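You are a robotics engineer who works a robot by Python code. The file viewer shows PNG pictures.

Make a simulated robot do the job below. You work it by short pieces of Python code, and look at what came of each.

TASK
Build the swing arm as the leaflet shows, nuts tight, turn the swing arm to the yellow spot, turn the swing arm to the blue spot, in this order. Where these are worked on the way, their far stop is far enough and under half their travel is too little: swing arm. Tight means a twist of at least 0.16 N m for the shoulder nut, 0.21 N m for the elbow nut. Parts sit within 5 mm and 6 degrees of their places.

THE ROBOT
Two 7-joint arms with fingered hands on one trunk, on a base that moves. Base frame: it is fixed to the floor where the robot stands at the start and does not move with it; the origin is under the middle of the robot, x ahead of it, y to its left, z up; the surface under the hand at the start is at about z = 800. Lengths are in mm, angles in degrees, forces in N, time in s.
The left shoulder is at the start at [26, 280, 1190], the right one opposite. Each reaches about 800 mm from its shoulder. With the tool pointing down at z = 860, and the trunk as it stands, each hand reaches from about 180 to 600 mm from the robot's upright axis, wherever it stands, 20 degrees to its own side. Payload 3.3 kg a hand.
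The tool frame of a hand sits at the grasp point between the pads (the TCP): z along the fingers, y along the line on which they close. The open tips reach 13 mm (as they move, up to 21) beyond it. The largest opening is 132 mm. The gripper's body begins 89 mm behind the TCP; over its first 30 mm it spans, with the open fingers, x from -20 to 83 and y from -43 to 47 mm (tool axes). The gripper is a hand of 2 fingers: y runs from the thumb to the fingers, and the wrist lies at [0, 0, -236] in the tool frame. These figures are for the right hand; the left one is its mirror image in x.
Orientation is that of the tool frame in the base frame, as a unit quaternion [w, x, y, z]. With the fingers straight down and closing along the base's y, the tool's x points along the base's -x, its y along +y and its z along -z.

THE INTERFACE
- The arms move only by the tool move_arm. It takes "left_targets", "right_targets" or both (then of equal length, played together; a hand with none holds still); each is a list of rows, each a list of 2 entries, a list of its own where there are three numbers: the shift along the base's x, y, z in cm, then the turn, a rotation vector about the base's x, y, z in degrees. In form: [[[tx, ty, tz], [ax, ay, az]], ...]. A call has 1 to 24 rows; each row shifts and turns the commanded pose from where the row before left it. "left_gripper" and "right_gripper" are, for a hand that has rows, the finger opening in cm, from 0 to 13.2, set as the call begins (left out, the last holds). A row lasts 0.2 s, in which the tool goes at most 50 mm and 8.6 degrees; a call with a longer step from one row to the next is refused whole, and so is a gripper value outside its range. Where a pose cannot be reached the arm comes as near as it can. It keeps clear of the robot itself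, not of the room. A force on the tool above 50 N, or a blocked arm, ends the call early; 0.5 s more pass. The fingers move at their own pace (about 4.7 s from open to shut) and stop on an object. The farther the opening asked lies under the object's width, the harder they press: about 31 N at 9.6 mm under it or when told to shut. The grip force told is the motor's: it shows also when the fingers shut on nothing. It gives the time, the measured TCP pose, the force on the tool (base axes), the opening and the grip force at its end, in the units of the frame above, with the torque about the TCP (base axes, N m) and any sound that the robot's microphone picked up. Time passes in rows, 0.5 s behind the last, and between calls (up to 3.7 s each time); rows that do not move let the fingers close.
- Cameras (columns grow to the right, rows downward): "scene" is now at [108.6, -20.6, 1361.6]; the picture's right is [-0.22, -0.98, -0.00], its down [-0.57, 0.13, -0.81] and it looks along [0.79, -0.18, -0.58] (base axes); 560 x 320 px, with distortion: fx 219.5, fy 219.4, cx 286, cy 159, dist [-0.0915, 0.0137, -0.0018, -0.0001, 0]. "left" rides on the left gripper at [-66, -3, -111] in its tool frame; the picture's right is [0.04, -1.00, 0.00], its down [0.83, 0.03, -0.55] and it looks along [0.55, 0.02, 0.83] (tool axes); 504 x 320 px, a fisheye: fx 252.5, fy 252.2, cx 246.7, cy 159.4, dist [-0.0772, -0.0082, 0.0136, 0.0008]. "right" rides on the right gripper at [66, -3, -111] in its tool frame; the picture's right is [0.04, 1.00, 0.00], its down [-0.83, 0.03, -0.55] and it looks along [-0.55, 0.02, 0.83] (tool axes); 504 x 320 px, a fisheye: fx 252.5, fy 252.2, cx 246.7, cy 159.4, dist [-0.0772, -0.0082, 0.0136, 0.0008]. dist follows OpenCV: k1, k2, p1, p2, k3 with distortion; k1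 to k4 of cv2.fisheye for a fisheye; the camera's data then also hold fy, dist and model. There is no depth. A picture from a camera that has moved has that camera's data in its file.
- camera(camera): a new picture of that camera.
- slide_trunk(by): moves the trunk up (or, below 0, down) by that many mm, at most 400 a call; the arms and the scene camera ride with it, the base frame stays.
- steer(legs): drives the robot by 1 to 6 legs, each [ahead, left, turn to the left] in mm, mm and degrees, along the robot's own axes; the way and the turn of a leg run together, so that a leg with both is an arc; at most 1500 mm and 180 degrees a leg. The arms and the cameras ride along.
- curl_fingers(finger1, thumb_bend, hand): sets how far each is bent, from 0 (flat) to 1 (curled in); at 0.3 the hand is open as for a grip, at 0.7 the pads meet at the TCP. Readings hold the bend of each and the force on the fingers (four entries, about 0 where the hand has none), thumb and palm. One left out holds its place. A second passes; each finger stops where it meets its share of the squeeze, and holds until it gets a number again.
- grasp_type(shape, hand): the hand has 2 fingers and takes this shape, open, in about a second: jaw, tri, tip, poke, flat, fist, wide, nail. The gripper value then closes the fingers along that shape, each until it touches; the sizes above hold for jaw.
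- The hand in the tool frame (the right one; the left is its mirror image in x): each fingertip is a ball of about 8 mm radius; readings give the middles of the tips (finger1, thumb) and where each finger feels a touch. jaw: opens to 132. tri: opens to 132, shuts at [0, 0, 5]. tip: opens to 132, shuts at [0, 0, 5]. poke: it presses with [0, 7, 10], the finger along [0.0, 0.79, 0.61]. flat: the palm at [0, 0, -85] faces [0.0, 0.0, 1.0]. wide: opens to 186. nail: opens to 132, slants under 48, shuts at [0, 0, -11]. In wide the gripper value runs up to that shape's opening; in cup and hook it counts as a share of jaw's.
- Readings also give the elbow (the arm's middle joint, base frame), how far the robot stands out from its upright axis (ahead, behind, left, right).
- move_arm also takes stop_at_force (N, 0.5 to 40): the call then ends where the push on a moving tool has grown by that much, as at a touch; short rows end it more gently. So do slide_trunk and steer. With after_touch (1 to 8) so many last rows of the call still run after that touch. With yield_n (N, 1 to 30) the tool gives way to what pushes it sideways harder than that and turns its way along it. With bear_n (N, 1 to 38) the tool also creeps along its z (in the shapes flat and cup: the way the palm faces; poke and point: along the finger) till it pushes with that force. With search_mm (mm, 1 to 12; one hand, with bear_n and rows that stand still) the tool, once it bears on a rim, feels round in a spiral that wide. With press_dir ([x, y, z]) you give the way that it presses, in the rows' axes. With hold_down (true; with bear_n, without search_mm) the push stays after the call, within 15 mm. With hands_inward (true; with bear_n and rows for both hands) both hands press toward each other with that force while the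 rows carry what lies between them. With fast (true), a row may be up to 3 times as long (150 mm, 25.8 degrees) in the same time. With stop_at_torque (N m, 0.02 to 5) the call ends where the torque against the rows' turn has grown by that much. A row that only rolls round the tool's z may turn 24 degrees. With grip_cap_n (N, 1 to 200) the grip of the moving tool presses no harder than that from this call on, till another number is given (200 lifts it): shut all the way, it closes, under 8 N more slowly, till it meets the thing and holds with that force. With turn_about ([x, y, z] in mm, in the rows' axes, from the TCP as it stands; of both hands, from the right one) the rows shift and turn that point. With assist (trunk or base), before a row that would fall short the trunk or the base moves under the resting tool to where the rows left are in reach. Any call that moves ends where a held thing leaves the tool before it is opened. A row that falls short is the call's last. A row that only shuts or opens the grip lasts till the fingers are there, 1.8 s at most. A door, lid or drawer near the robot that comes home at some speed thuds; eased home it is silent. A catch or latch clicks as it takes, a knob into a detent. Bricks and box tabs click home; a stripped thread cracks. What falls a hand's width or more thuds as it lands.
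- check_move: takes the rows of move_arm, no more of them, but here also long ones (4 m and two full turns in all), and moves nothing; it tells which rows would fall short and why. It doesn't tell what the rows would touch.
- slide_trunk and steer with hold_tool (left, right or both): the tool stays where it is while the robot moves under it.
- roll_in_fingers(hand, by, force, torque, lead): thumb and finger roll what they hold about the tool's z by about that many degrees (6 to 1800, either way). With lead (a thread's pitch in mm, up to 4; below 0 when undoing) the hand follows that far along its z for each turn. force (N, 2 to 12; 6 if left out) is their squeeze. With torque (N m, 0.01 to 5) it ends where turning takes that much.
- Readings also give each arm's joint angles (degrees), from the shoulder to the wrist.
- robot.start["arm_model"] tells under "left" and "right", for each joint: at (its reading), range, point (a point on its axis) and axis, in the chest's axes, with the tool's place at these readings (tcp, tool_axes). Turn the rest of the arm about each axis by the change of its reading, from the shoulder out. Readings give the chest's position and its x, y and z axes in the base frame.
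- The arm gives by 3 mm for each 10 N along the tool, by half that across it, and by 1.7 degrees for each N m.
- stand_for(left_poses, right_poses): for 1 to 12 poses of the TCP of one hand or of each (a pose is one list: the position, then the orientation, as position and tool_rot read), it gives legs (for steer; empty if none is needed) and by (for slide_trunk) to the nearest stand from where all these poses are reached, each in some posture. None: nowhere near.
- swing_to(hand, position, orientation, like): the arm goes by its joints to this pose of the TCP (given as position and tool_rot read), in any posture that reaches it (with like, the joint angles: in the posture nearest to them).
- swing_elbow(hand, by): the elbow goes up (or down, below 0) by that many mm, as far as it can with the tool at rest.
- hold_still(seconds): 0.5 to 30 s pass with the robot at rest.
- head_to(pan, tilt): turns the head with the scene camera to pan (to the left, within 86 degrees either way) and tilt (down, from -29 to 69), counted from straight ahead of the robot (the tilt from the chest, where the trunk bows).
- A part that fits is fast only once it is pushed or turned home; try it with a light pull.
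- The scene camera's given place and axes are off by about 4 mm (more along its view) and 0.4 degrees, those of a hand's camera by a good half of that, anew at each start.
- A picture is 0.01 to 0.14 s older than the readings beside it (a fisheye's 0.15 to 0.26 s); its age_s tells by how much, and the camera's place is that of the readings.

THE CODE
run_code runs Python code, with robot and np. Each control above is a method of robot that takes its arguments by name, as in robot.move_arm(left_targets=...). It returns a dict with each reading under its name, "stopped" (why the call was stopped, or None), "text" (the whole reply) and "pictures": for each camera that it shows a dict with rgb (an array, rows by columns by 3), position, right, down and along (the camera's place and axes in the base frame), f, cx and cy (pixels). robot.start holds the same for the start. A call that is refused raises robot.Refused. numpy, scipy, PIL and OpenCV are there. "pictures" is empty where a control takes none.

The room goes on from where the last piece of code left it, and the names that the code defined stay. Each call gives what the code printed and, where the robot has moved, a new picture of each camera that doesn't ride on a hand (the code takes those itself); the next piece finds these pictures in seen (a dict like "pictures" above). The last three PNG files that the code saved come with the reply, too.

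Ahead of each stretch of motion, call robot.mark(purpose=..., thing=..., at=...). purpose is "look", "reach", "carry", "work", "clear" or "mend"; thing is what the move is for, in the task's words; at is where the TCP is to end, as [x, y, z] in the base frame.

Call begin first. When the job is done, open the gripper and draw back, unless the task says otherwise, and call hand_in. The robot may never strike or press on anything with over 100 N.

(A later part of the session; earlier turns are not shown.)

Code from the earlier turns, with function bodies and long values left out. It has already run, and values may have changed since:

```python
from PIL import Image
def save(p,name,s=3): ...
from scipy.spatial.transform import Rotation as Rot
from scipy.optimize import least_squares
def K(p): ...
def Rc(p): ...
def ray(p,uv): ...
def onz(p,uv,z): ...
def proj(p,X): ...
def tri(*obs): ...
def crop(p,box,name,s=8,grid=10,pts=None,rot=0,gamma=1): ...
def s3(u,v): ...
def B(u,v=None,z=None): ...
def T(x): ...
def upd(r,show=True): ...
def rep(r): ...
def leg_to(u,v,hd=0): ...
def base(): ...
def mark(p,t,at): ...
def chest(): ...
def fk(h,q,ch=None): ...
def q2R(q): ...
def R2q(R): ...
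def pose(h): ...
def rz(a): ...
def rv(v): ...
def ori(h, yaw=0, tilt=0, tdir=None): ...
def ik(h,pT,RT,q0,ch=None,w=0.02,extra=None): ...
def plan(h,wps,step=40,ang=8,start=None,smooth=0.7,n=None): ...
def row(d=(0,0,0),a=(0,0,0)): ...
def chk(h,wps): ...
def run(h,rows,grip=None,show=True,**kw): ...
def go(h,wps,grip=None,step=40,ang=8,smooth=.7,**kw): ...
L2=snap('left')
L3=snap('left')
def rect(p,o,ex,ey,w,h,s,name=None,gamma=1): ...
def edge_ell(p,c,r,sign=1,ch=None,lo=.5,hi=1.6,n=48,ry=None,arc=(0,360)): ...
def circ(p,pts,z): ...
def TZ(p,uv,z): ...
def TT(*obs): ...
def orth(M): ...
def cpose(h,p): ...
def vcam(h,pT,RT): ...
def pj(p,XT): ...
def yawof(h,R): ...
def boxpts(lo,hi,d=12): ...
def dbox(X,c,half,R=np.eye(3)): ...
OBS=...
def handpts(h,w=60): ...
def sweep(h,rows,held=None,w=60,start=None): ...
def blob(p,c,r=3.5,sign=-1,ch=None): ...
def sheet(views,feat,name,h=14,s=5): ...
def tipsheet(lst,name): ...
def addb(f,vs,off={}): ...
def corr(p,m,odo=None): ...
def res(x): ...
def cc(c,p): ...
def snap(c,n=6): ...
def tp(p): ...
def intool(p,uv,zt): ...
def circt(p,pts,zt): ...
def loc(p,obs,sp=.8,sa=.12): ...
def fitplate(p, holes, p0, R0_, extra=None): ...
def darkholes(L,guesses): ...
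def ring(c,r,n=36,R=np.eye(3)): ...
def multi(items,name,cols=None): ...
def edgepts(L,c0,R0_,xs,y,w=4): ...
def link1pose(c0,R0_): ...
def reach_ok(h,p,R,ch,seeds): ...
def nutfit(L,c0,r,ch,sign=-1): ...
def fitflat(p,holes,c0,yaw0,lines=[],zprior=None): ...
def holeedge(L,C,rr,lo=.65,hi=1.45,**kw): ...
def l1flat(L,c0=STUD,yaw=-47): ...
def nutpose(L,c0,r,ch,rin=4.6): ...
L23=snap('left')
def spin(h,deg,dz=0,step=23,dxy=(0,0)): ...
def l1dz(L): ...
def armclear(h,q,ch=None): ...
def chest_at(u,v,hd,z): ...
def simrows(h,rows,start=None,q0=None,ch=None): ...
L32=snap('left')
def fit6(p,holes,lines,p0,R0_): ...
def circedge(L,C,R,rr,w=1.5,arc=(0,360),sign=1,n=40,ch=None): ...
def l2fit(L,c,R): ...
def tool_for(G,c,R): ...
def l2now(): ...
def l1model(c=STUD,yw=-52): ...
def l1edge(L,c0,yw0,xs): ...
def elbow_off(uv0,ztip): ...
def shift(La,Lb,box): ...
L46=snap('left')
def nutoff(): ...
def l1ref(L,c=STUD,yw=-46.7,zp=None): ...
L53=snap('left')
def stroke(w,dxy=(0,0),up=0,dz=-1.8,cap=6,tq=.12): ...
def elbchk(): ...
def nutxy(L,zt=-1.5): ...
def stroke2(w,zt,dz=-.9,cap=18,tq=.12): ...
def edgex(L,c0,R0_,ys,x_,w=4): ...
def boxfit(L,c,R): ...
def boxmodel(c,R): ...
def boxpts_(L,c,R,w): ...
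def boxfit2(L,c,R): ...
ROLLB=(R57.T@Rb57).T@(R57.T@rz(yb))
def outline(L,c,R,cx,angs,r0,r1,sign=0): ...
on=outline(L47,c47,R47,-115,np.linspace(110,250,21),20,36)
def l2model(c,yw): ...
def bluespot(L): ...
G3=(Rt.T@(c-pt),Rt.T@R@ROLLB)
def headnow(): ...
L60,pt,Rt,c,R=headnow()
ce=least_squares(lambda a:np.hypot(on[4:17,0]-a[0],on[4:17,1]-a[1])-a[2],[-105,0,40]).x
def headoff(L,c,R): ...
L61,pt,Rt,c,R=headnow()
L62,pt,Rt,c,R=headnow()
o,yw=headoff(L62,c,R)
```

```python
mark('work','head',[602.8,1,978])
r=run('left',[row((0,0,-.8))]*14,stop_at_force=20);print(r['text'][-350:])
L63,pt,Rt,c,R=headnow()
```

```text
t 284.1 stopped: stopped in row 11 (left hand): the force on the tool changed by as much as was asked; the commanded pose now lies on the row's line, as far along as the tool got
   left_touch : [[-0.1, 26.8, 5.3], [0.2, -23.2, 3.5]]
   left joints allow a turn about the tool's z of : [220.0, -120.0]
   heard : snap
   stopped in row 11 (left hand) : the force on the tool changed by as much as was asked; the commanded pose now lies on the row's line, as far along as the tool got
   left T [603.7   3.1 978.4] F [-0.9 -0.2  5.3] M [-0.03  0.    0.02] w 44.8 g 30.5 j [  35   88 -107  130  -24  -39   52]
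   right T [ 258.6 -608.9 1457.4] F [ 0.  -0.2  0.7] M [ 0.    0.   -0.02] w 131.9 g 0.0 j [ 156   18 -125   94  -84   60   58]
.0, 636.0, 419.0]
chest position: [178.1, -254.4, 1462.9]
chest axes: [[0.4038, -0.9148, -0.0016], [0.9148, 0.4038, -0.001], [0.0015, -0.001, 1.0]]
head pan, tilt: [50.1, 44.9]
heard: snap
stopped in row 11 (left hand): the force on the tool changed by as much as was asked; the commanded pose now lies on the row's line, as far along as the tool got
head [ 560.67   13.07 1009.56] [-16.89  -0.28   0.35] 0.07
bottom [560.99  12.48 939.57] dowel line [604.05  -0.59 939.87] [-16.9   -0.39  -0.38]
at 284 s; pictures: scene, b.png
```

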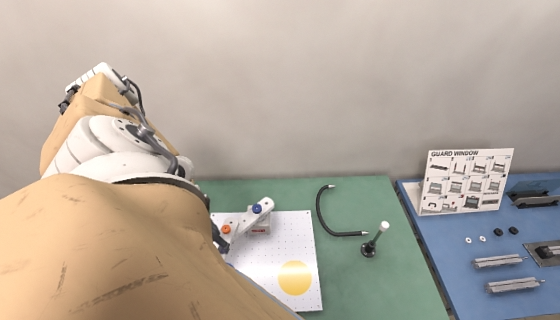

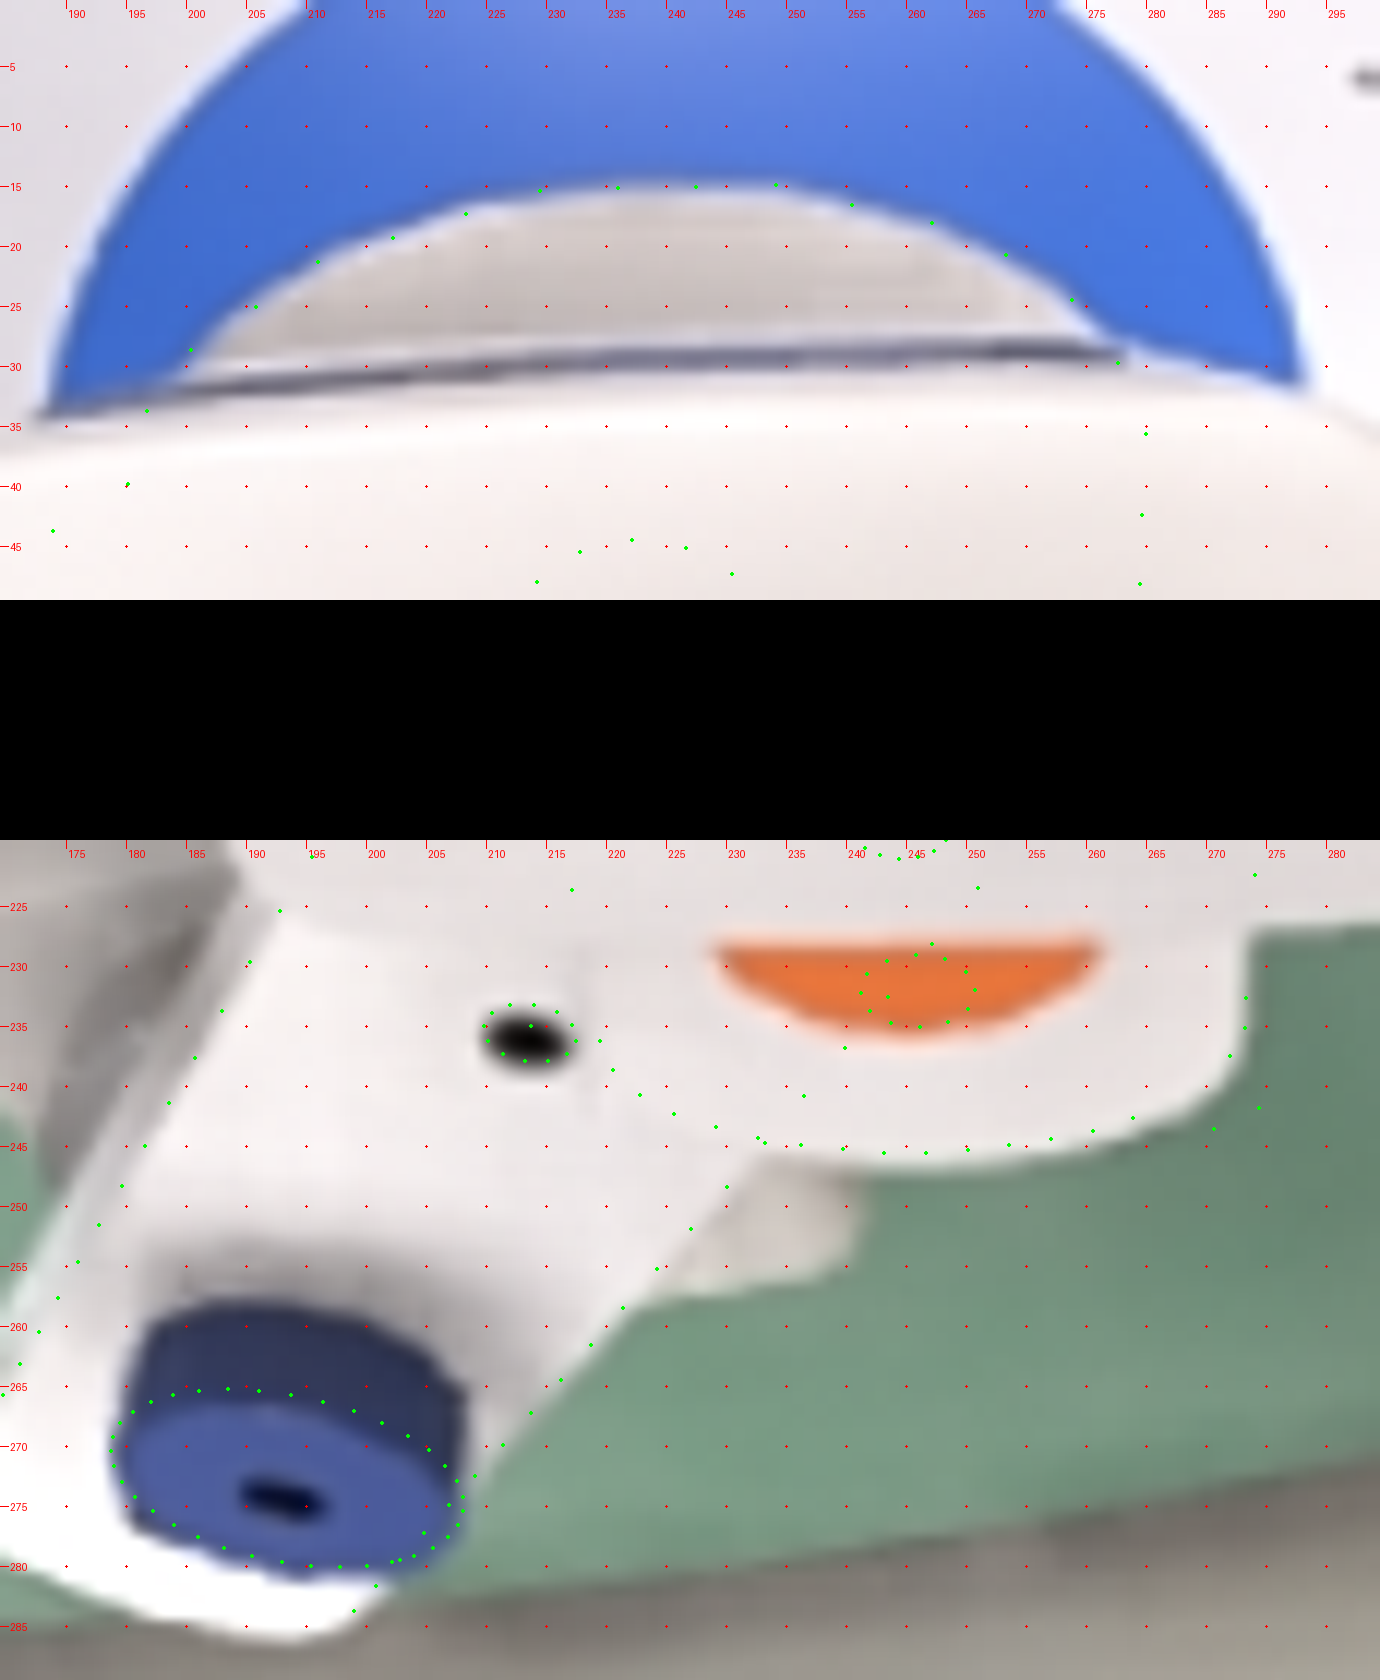

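```python
r=run('left',[row((0,0,.8))]*4+[row()]*3)
L64,pt,Rt,c,R=headnow()
RED=np.array([936,335,846.3])
def redmodel(c,rd=44,z1=-30,z0=-46,rh=15,zh=-14): return np.vstack([ring(c,rh),ring(c,6,16),ring(c+[0,0,zh],rh),ring(c+[0,0,z1],rd,48),ring(c+[0,0,z0],rd,48)])
multi([(L46,(172,262,222,308),14,5,pj(L46,redmodel(RED))),(L53,(5,142,55,196),12,5,pj(L53,redmodel(RED))),(L46,(172,262,222,308),14,0),(L23,(26,190,76,240),13,0)],'a.png',2)
```

```text
t 285.5 stopped: None
   left_mean force : [-1.15, 0.69, -2.26]
   left_touch : [[0.5, 27.0, 5.4], [0.4, -22.4, 3.9]]
   right_mean force : [0.04, -0.11, 0.11]
   left joints allow a turn about the tool's z of : [220.0, -120.0]
   left T [603.    1.9 979.5] F [-0.9 -0.6 -2.4] M [-0.07  0.01  0.  ] w 44.7 g 30.4 j [  35   89 -107  130  -24  -38   52]
   right T [ 258.5 -609.  1457.4] F [0.2 0.1 0.2] M [-0.    0.01 -0.03] w 131.9 g 0.0 j [ 156   18 -125   94  -84   60   58]
head [ 561.17   13.53 1010.75] [-16.94   0.26   0.23] 0.08
bottom [560.82  13.   940.75] dowel line [603.86  -0.12 940.64] [-16.95   0.15  -0.5 ]
at 286 s; pictures: scene, b.png, a.png
```

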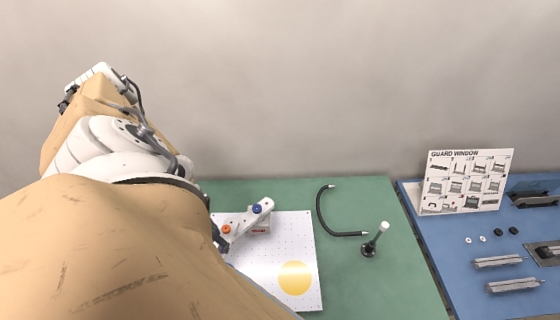

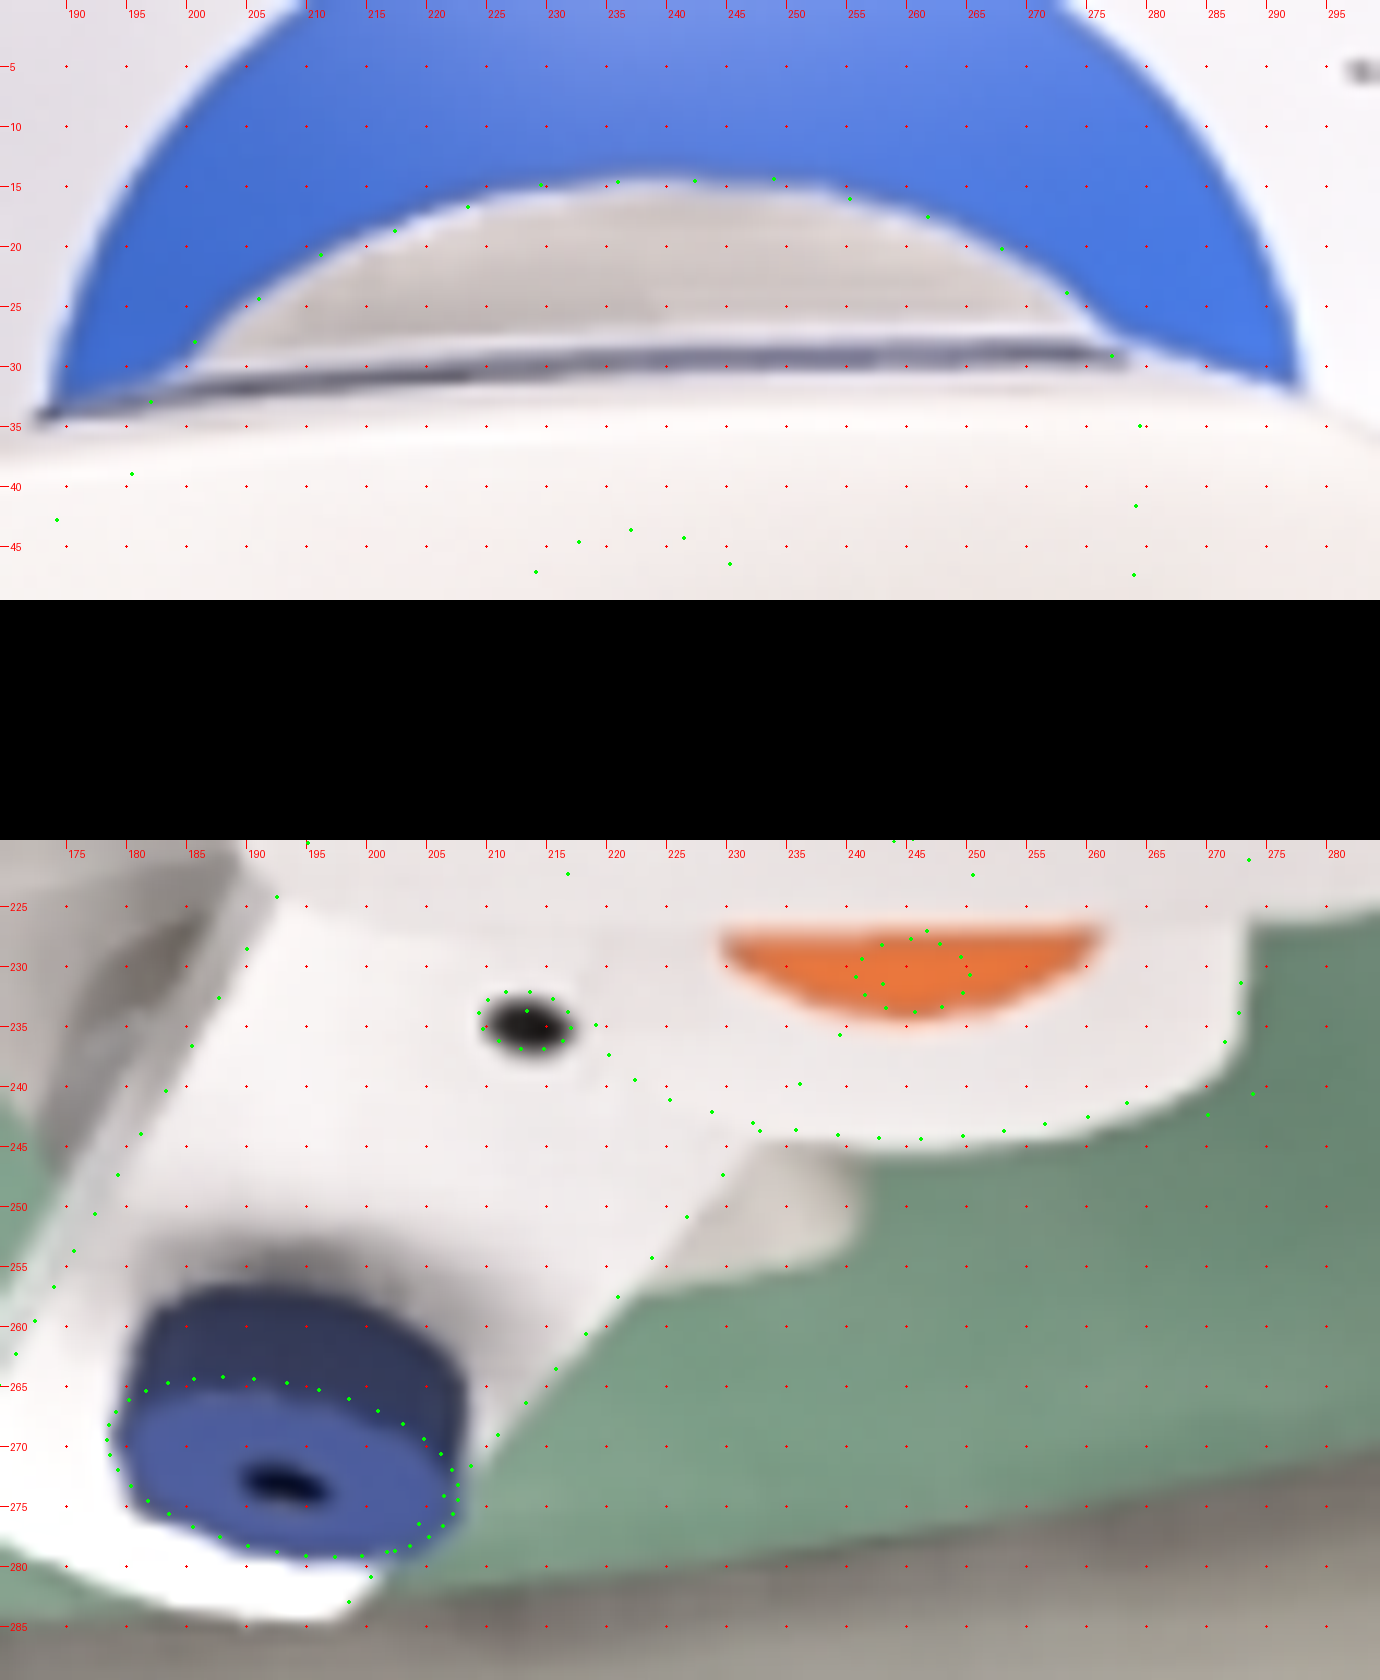

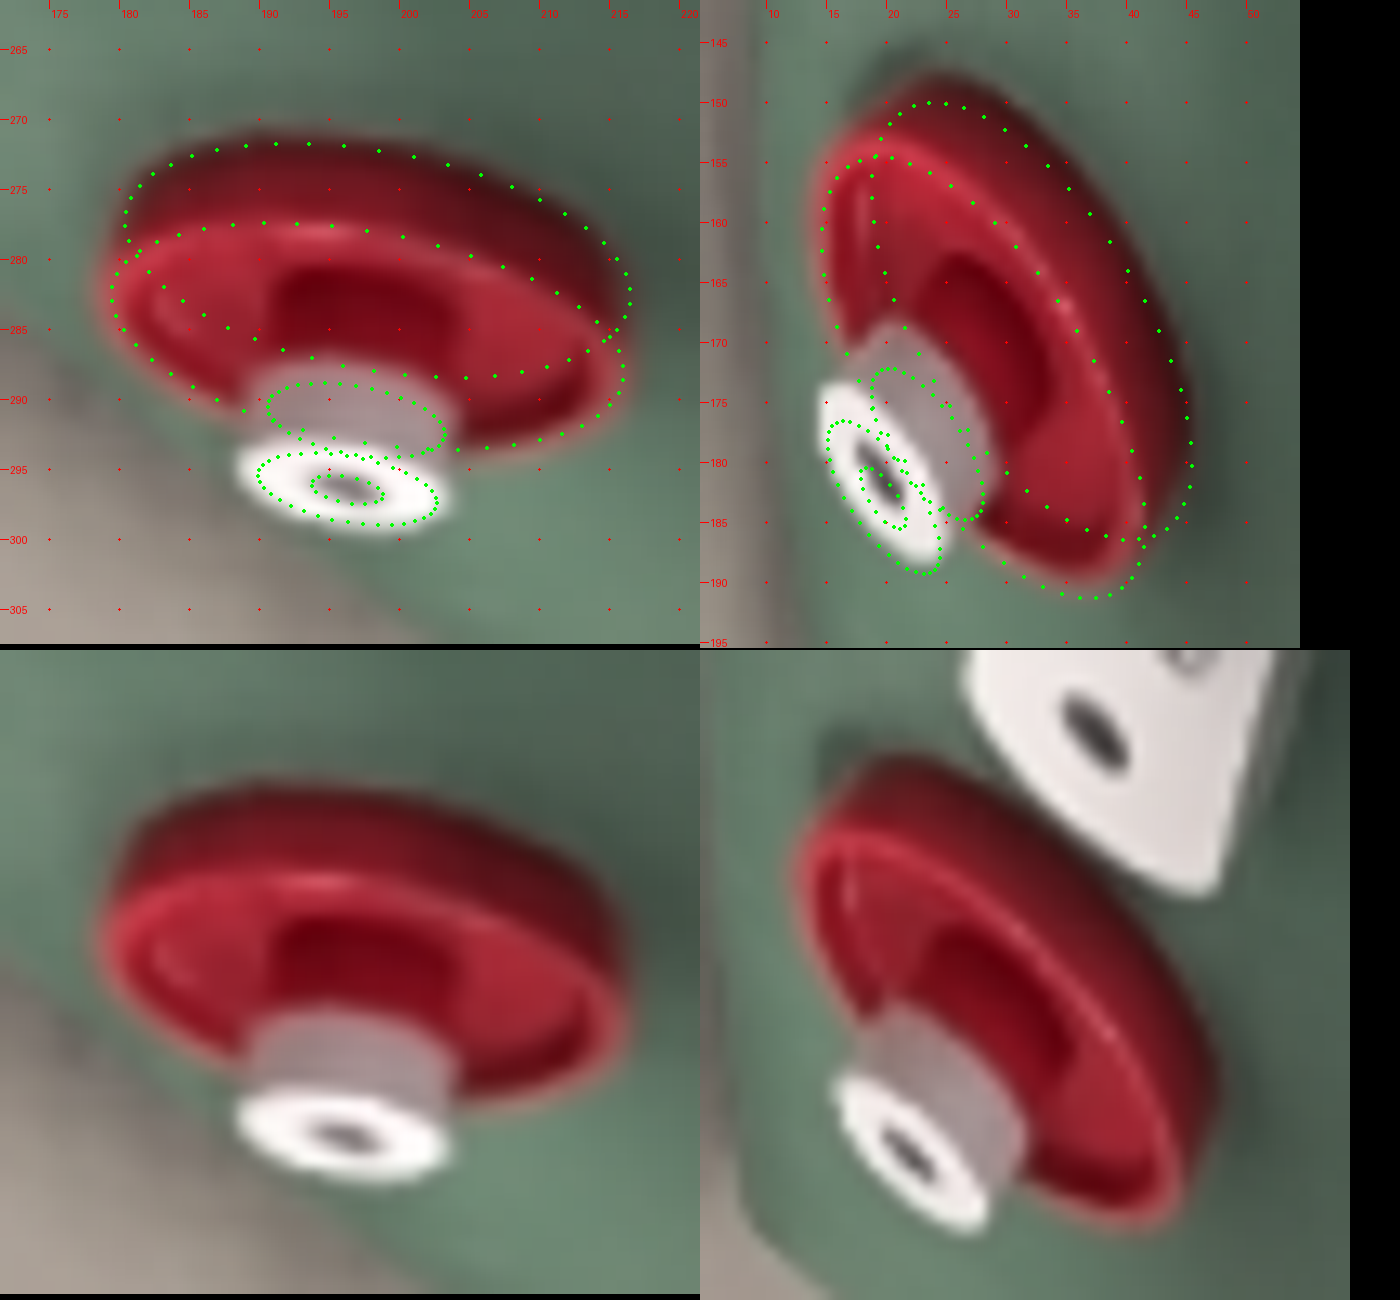

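```python
QU=np.array([561.5,12.8,939.5]);Y2=-17.0
del OBS['box'];OBS['head']=(QU+rz(Y2)@[25,0,35],np.array([43,24.5,35.]),rz(Y2))
OBS['gusset']=(np.array([770,198,880.]),np.array([40,3,80.]),np.eye(3));OBS['wall']=(np.array([1070,0,1000.]),np.array([50,900,600.]),np.eye(3))
for st in((230,-202,-52),(240,-170,-62),(240,-130,-70),(240,-60,-70),(240,-90,-80)):
  for yw,tl in((90,48),(82,48),(90,42)):
    Rr=ori('left',yw,tl);g=np.array([936,334,838.])-Rr@[0,0,5];o=[]
    for z in(1170,1240,1300):
        ch=chest_at(*st,z);q,e,ea=ik('left',g,Rr,[50,90,-90,60,-30,0,120],ch,w=.01);o.append((z,q.round().astype(int).tolist(),round(e),int(armclear('left',q,ch))))
    print(st,yw,tl,o)
for tl in(40,45,50):
  for yw in(-17,-40,-60):
    Rr=ori('left',yw,tl);g=np.array([561.5,12.8,849.+5])-Rr@[0,0,5];print(tl,yw,end=' ');sweep('left',[row()],w=35,start=(g,Rr))
```

```text
(230, -202, -52) 90 48 [(1170, [42, 72, -37, 3, -49, -50, 51], 0, 37), (1240, [38, 60, -146, 8, -42, 35, 136], 9, 42), (1300, [29, 56, -146, 8, -31, 33, 149], 20, 30)]
(230, -202, -52) 82 48 [(1170, [57, 82, -100, 34, -64, -17, 94], 0, 41), (1240, [45, 63, -145, 18, -42, 24, 129], 0, 45), (1300, [28, 56, -146, 9, -29, 30, 146], 11, 25)]
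(230, -202, -52) 90 42 [(1170, [39, 75, -23, 3, -47, -52, 42], 0, 39), (1240, [35, 62, -146, 5, -34, 44, 139], 6, 26), (1300, [27, 59, -146, 7, -23, 38, 153], 18, 28)]
(240, -170, -62) 90 48 [(1170, [38, 89, -103, 39, -63, 1, 114], 0, 66), (1240, [28, 71, -128, 23, -44, 26, 136], 0, 67), (1300, [11, 59, -146, 10, -16, 42, 171], 6, 39)]
(240, -170, -62) 82 48 [(1170, [36, 97, -101, 57, -56, -8, 117], 0, 71), (1240, [26, 83, -109, 44, -45, 2, 126], 0, 75), (1300, [16, 63, -131, 19, -30, 25, 148], 0, 50)]
(240, -170, -62) 90 42 [(1170, [37, 92, -102, 40, -59, 7, 112], 0, 72), (1240, [25, 76, -118, 27, -42, 26, 131], 0, 70), (1300, [9, 63, -141, 12, -10, 42, 171], 4, 45)]
(240, -130, -70) 90 48 [(1170, [32, 96, -114, 55, -52, 8, 132], 0, 88), (1240, [12, 81, -110, 41, -41, 19, 143], 0, 87), (1300, [-1, 60, -132, 12, -18, 42, 171], 0, 46)]
(240, -130, -70) 82 48 [(1170, [34, 103, -115, 67, -48, -2, 130], 0, 85), (1240, [18, 87, -116, 56, -35, 6, 143], 0, 88), (1300, [1, 70, -103, 33, -34, 14, 143], 0, 72)]
(240, -130, -70) 90 42 [(1170, [35, 100, -117, 55, -47, 13, 130], 0, 92), (1240, [11, 85, -114, 46, -30, 23, 148], 0, 93), (1300, [-2, 66, -118, 19, -19, 37, 161], 0, 61)]
(240, -60, -70) 90 48 [(1170, [38, 97, -98, 60, -70, -5, 131], 0, 89), (1240, [30, 83, -106, 48, -59, 5, 137], 0, 92), (1300, [21, 65, -119, 26, -48, 24, 145], 0, 70)]
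(240, -60, -70) 82 48 [(1170, [36, 102, -99, 73, -64, -12, 132], 0, 89), (1240, [31, 89, -108, 63, -54, -5, 138], 0, 95), (1300, [19, 75, -105, 46, -48, 2, 141], 0, 85)]
(240, -60, -70) 90 42 [(1170, [37, 101, -99, 63, -65, 0, 129], 0, 100), (1240, [30, 89, -108, 54, -52, 9, 137], 0, 106), (1300, [17, 73, -106, 35, -46, 18, 141], 0, 91)]
(240, -90, -80) 90 48 [(1170, [39, 100, -143, 63, -34, 16, 149], 0, 103), (1240, [-10, 82, -112, 51, -18, 23, 167], 0, 98), (1300, [-17, 62, -107, 20, -21, 36, 167], 0, 64)]
(240, -90, -80) 82 48 [(1170, [44, 106, -139, 71, -37, 2, 139], 0, 93), (1240, [-2, 85, -121, 62, -15, 11, 164], 0, 94), (1300, [-18, 71, -99, 41, -22, 15, 159], 0, 79)]
(240, -90, -80) 90 42 [(1170, [45, 105, -145, 62, -32, 18, 143], 0, 101), (1240, [-24, 84, -103, 53, -6, 25, 171], 0, 100), (1300, [-27, 66, -86, 24, -22, 32, 156], 0, 74)]
40 -17 1 rows {('hand', 'leaflet'): (79, 0), ('hand', 'link1'): (84, 0), ('hand', 'link2'): (16, 0), ('hand', 'head'): (23, 0)}
40 -40 1 rows {('hand', 'leaflet'): (66, 0), ('hand', 'link1'): (80, 0), ('hand', 'estud'): (110, 0), ('hand', 'link2'): (11, 0), ('hand', 'head'): (15, 0)}
40 -60 1 rows {('hand', 'leaflet'): (59, 0), ('hand', 'link1'): (66, 0), ('hand', 'estud'): (93, 0), ('hand', 'link2'): (8, 0), ('hand', 'head'): (11, 0)}
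45 -17 1 rows {('hand', 'leaflet'): (79, 0), ('hand', 'link1'): (83, 0), ('hand', 'link2'): (20, 0), ('hand', 'head'): (30, 0)}
45 -40 1 rows {('hand', 'leaflet'): (65, 0), ('hand', 'link1'): (80, 0), ('hand', 'estud'): (112, 0), ('hand', 'link2'): (17, 0), ('hand', 'head'): (23, 0)}
45 -60 1 rows {('hand', 'leaflet'): (59, 0), ('hand', 'link1'): (68, 0), ('hand', 'estud'): (95, 0), ('hand', 'link2'): (15, 0), ('hand', 'head'): (19, 0)}
50 -17 1 rows {('hand', 'leaflet'): (79, 0), ('hand', 'link1'): (83, 0), ('hand', 'link2'): (25, 0), ('hand', 'head'): (38, 0)}
50 -40 1 rows {('hand', 'leaflet'): (64, 0), ('hand', 'link1'): (79, 0), ('hand', 'estud'): (114, 0), ('hand', 'link2'): (24, 0), ('hand', 'head'): (30, 0)}
50 -60 1 rows {('hand', 'leaflet'): (58, 0), ('hand', 'link1'): (69, 0), ('hand', 'estud'): (97, 0), ('hand', 'link2'): (21, 0), ('hand', 'head'): (27, 0)}
at 286 s; pictures: none, as the robot has not moved
```

```python
import inspect
pics={k:v for k,v in globals().items() if isinstance(v,dict) and 'rgb' in v}
print([(k,T(v['position']).round().tolist()) for k,v in pics.items()])
S=snap('scene'); Image.fromarray(S['rgb']).resize((1680,960),Image.BICUBIC).save('s.png')
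```

```text
[('S0', [118.0, 10.0, 1357.0]), ('R0', [322.0, -160.0, 1294.0]), ('L0', [316.0, 143.0, 1347.0]), ('S1', [322.0, -87.0, 1362.0]), ('R1', [486.0, -300.0, 1294.0]), ('L1', [555.0, -4.0, 1346.0]), ('L2', [515.0, 219.0, 1050.0]), ('S2', [323.0, -85.0, 1362.0]), ('L3', [508.0, 388.0, 1046.0]), ('L4', [541.0, 332.0, 998.0]), ('L5', [545.0, 336.0, 938.0]), ('L6', [548.0, 335.0, 925.0]), ('L6b', [546.0, 335.0, 925.0]), ('L', [649.0, -85.0, 1080.0]), ('L7', [544.0, 335.0, 926.0]), ('S3', [331.0, -83.0, 1355.0]), ('R3', [489.0, -295.0, 1296.0]), ('L8', [635.0, -21.0, 1095.0]), ('S4', [326.0, -82.0, 1339.0]), ('R4', [430.0, -426.0, 1295.0]), ('L9', [687.0, -32.0, 1066.0]), ('S5', [326.0, -82.0, 1339.0]), ('R5', [429.0, -427.0, 1295.0]), ('L9c', [688.0, -32.0, 1066.0]), ('L10', [688.0, -28.0, 1038.0]), ('S6', [326.0, -82.0, 1340.0]), ('R6', [429.0, -427.0, 1295.0]), ('L11', [696.0, -41.0, 1049.0]), ('L12', [695.0, -39.0, 1044.0]), ('R7', [429.0, -427.0, 1295.0]), ('S7', [325.0, -82.0, 1340.0]), ('L13', [707.0, -50.0, 1055.0]), ('L14', [695.0, -35.0, 1040.0]), ('L15', [696.0, -39.0, 1033.0]), ('L16', [696.0, -37.0, 1030.0]), ('R8', [429.0, -428.0, 1295.0]), ('L17', [540.0, -71.0, 1109.0]), ('L18', [499.0, -363.0, 947.0]), ('L19', [499.0, -368.0, 925.0]), ('L20', [675.0, -188.0, 1067.0]), ('L21', [711.0, -157.0, 1058.0]), ('S8', [326.0, -247.0, 1499.0]), ('L22', [713.0, -154.0, 1059.0]), ('L23', [805.0, -168.0, 1052.0]), ('L24', [804.0, -166.0, 1047.0]), ('L25', [804.0, -166.0, 1047.0]), ('L26', [808.0, -169.0, 1047.0]), ('L27', [804.0, -169.0, 1046.0]), ('L28', [804.0, -169.0, 1043.0]), ('LA', [725.0, 27.0, 1065.0]), ('LB', [736.0, 8.0, 1063.0]), ('L30', [916.0, 151.0, 979.0]), ('L31', [917.0, 160.0, 943.0]), ('L32', [918.0, 161.0, 1092.0]), ('L33', [633.0, 13.0, 1105.0]),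 ('L34', [624.0, 2.0, 1082.0]), ('L35', [624.0, 0.0, 1079.0]), ('L36', [624.0, 0.0, 1079.0]), ('L37', [624.0, 1.0, 1081.0]), ('L38', [625.0, 1.0, 1084.0]), ('L39', [623.0, 2.0, 1079.0]), ('L40', [627.0, 0.0, 1076.0]), ('L41', [626.0, -0.0, 1069.0]), ('L42', [626.0, 0.0, 1063.0]), ('L43', [626.0, -14.0, 1123.0]), ('L44', [901.0, -244.0, 950.0]), ('L45', [899.0, -242.0, 927.0]), ('L46', [639.0, -127.0, 1087.0]), ('L47', [649.0, -82.0, 1083.0]), ('L48', [651.0, -85.0, 1081.0]), ('L49', [650.0, -85.0, 1078.0]), ('L50', [651.0, -84.0, 1080.0]), ('L51', [651.0, -84.0, 1078.0]), ('L52', [611.0, -1.0, 1074.0]), ('L53', [714.0, -77.0, 1067.0]), ('La', [727.0, 26.0, 1065.0]), ('L54', [712.0, -76.0, 1067.0]), ('L55', [739.0, -36.0, 1066.0]), ('LC', [739.0, 4.0, 1064.0]), ('L56', [917.0, -127.0, 952.0]), ('L57', [911.0, -129.0, 952.0]), ('L58', [912.0, -130.0, 1187.0]), ('L59', [565.0, 16.0, 1113.0]), ('L60', [542.0, 26.0, 1103.0]), ('L61', [542.0, 26.0, 1103.0]), ('L62', [543.0, 24.0, 1091.0]), ('L63', [541.0, 24.0, 1090.0]), ('L64', [542.0, 25.0, 1092.0])]
at 286 s; pictures: s.png
```

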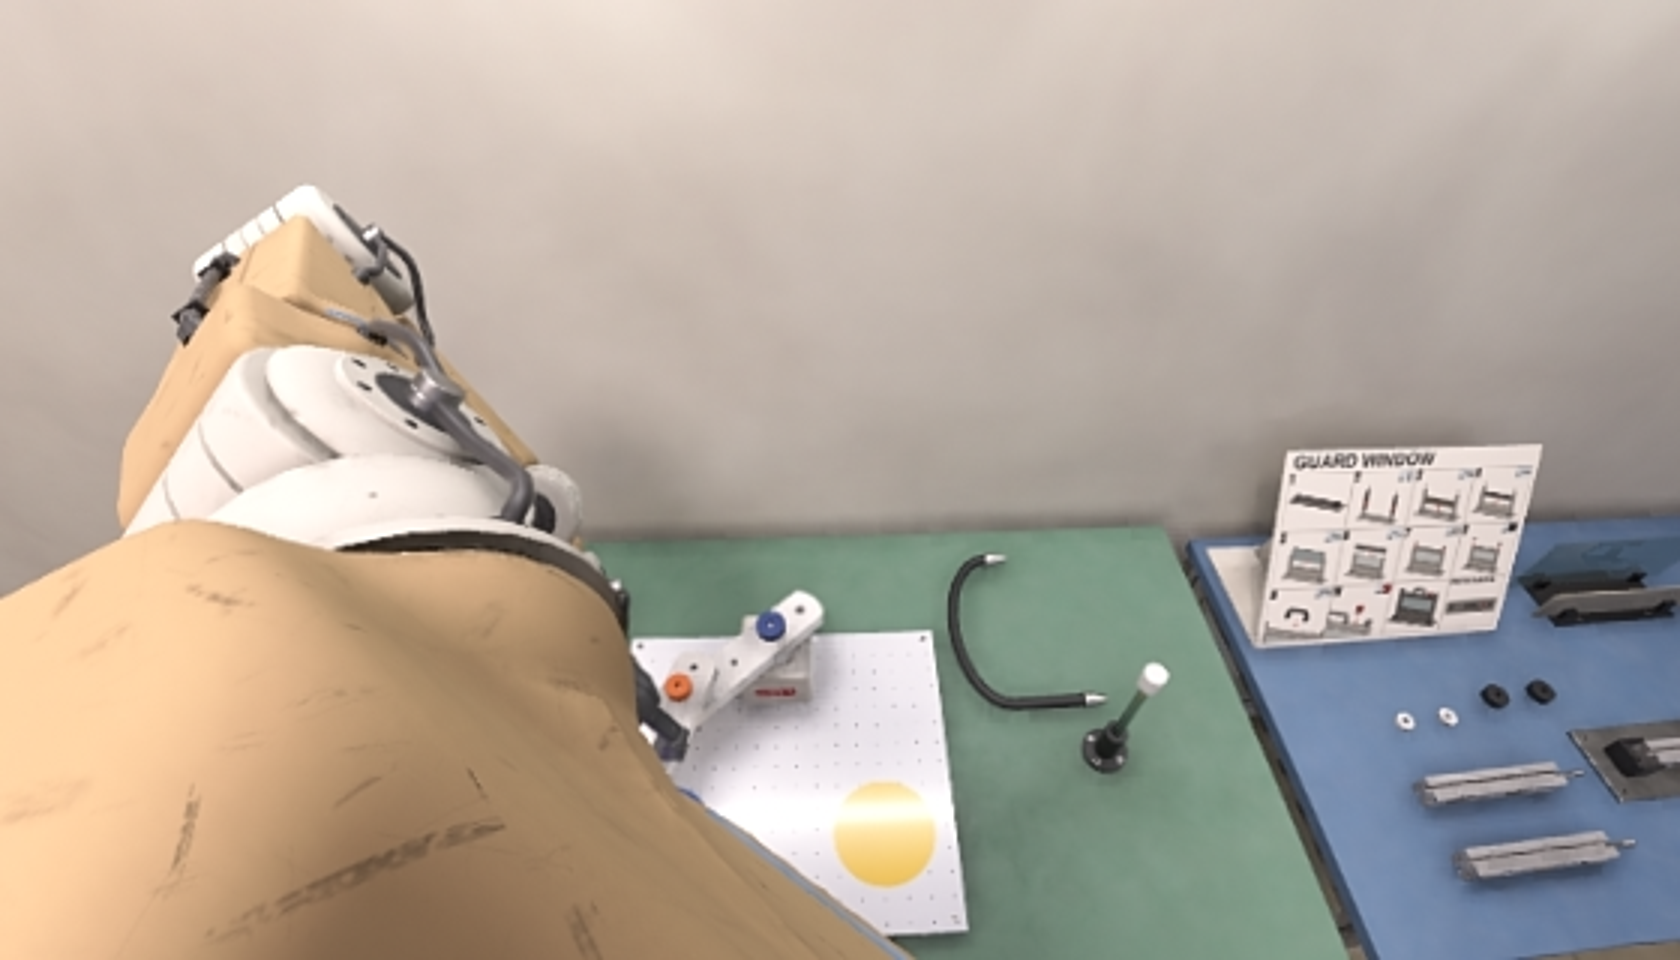

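```python
S9=S
Image.fromarray(L2['rgb']).rotate(180).resize((1512,960),Image.BICUBIC).save('a.png')
Image.fromarray(L3['rgb']).rotate(180).resize((1512,960),Image.BICUBIC).save('b.png')
Image.fromarray(L32['rgb']).rotate(180).resize((1512,960),Image.BICUBIC).save('c.png')
```

```text
at 286 s; pictures: a.png, b.png, c.png
```

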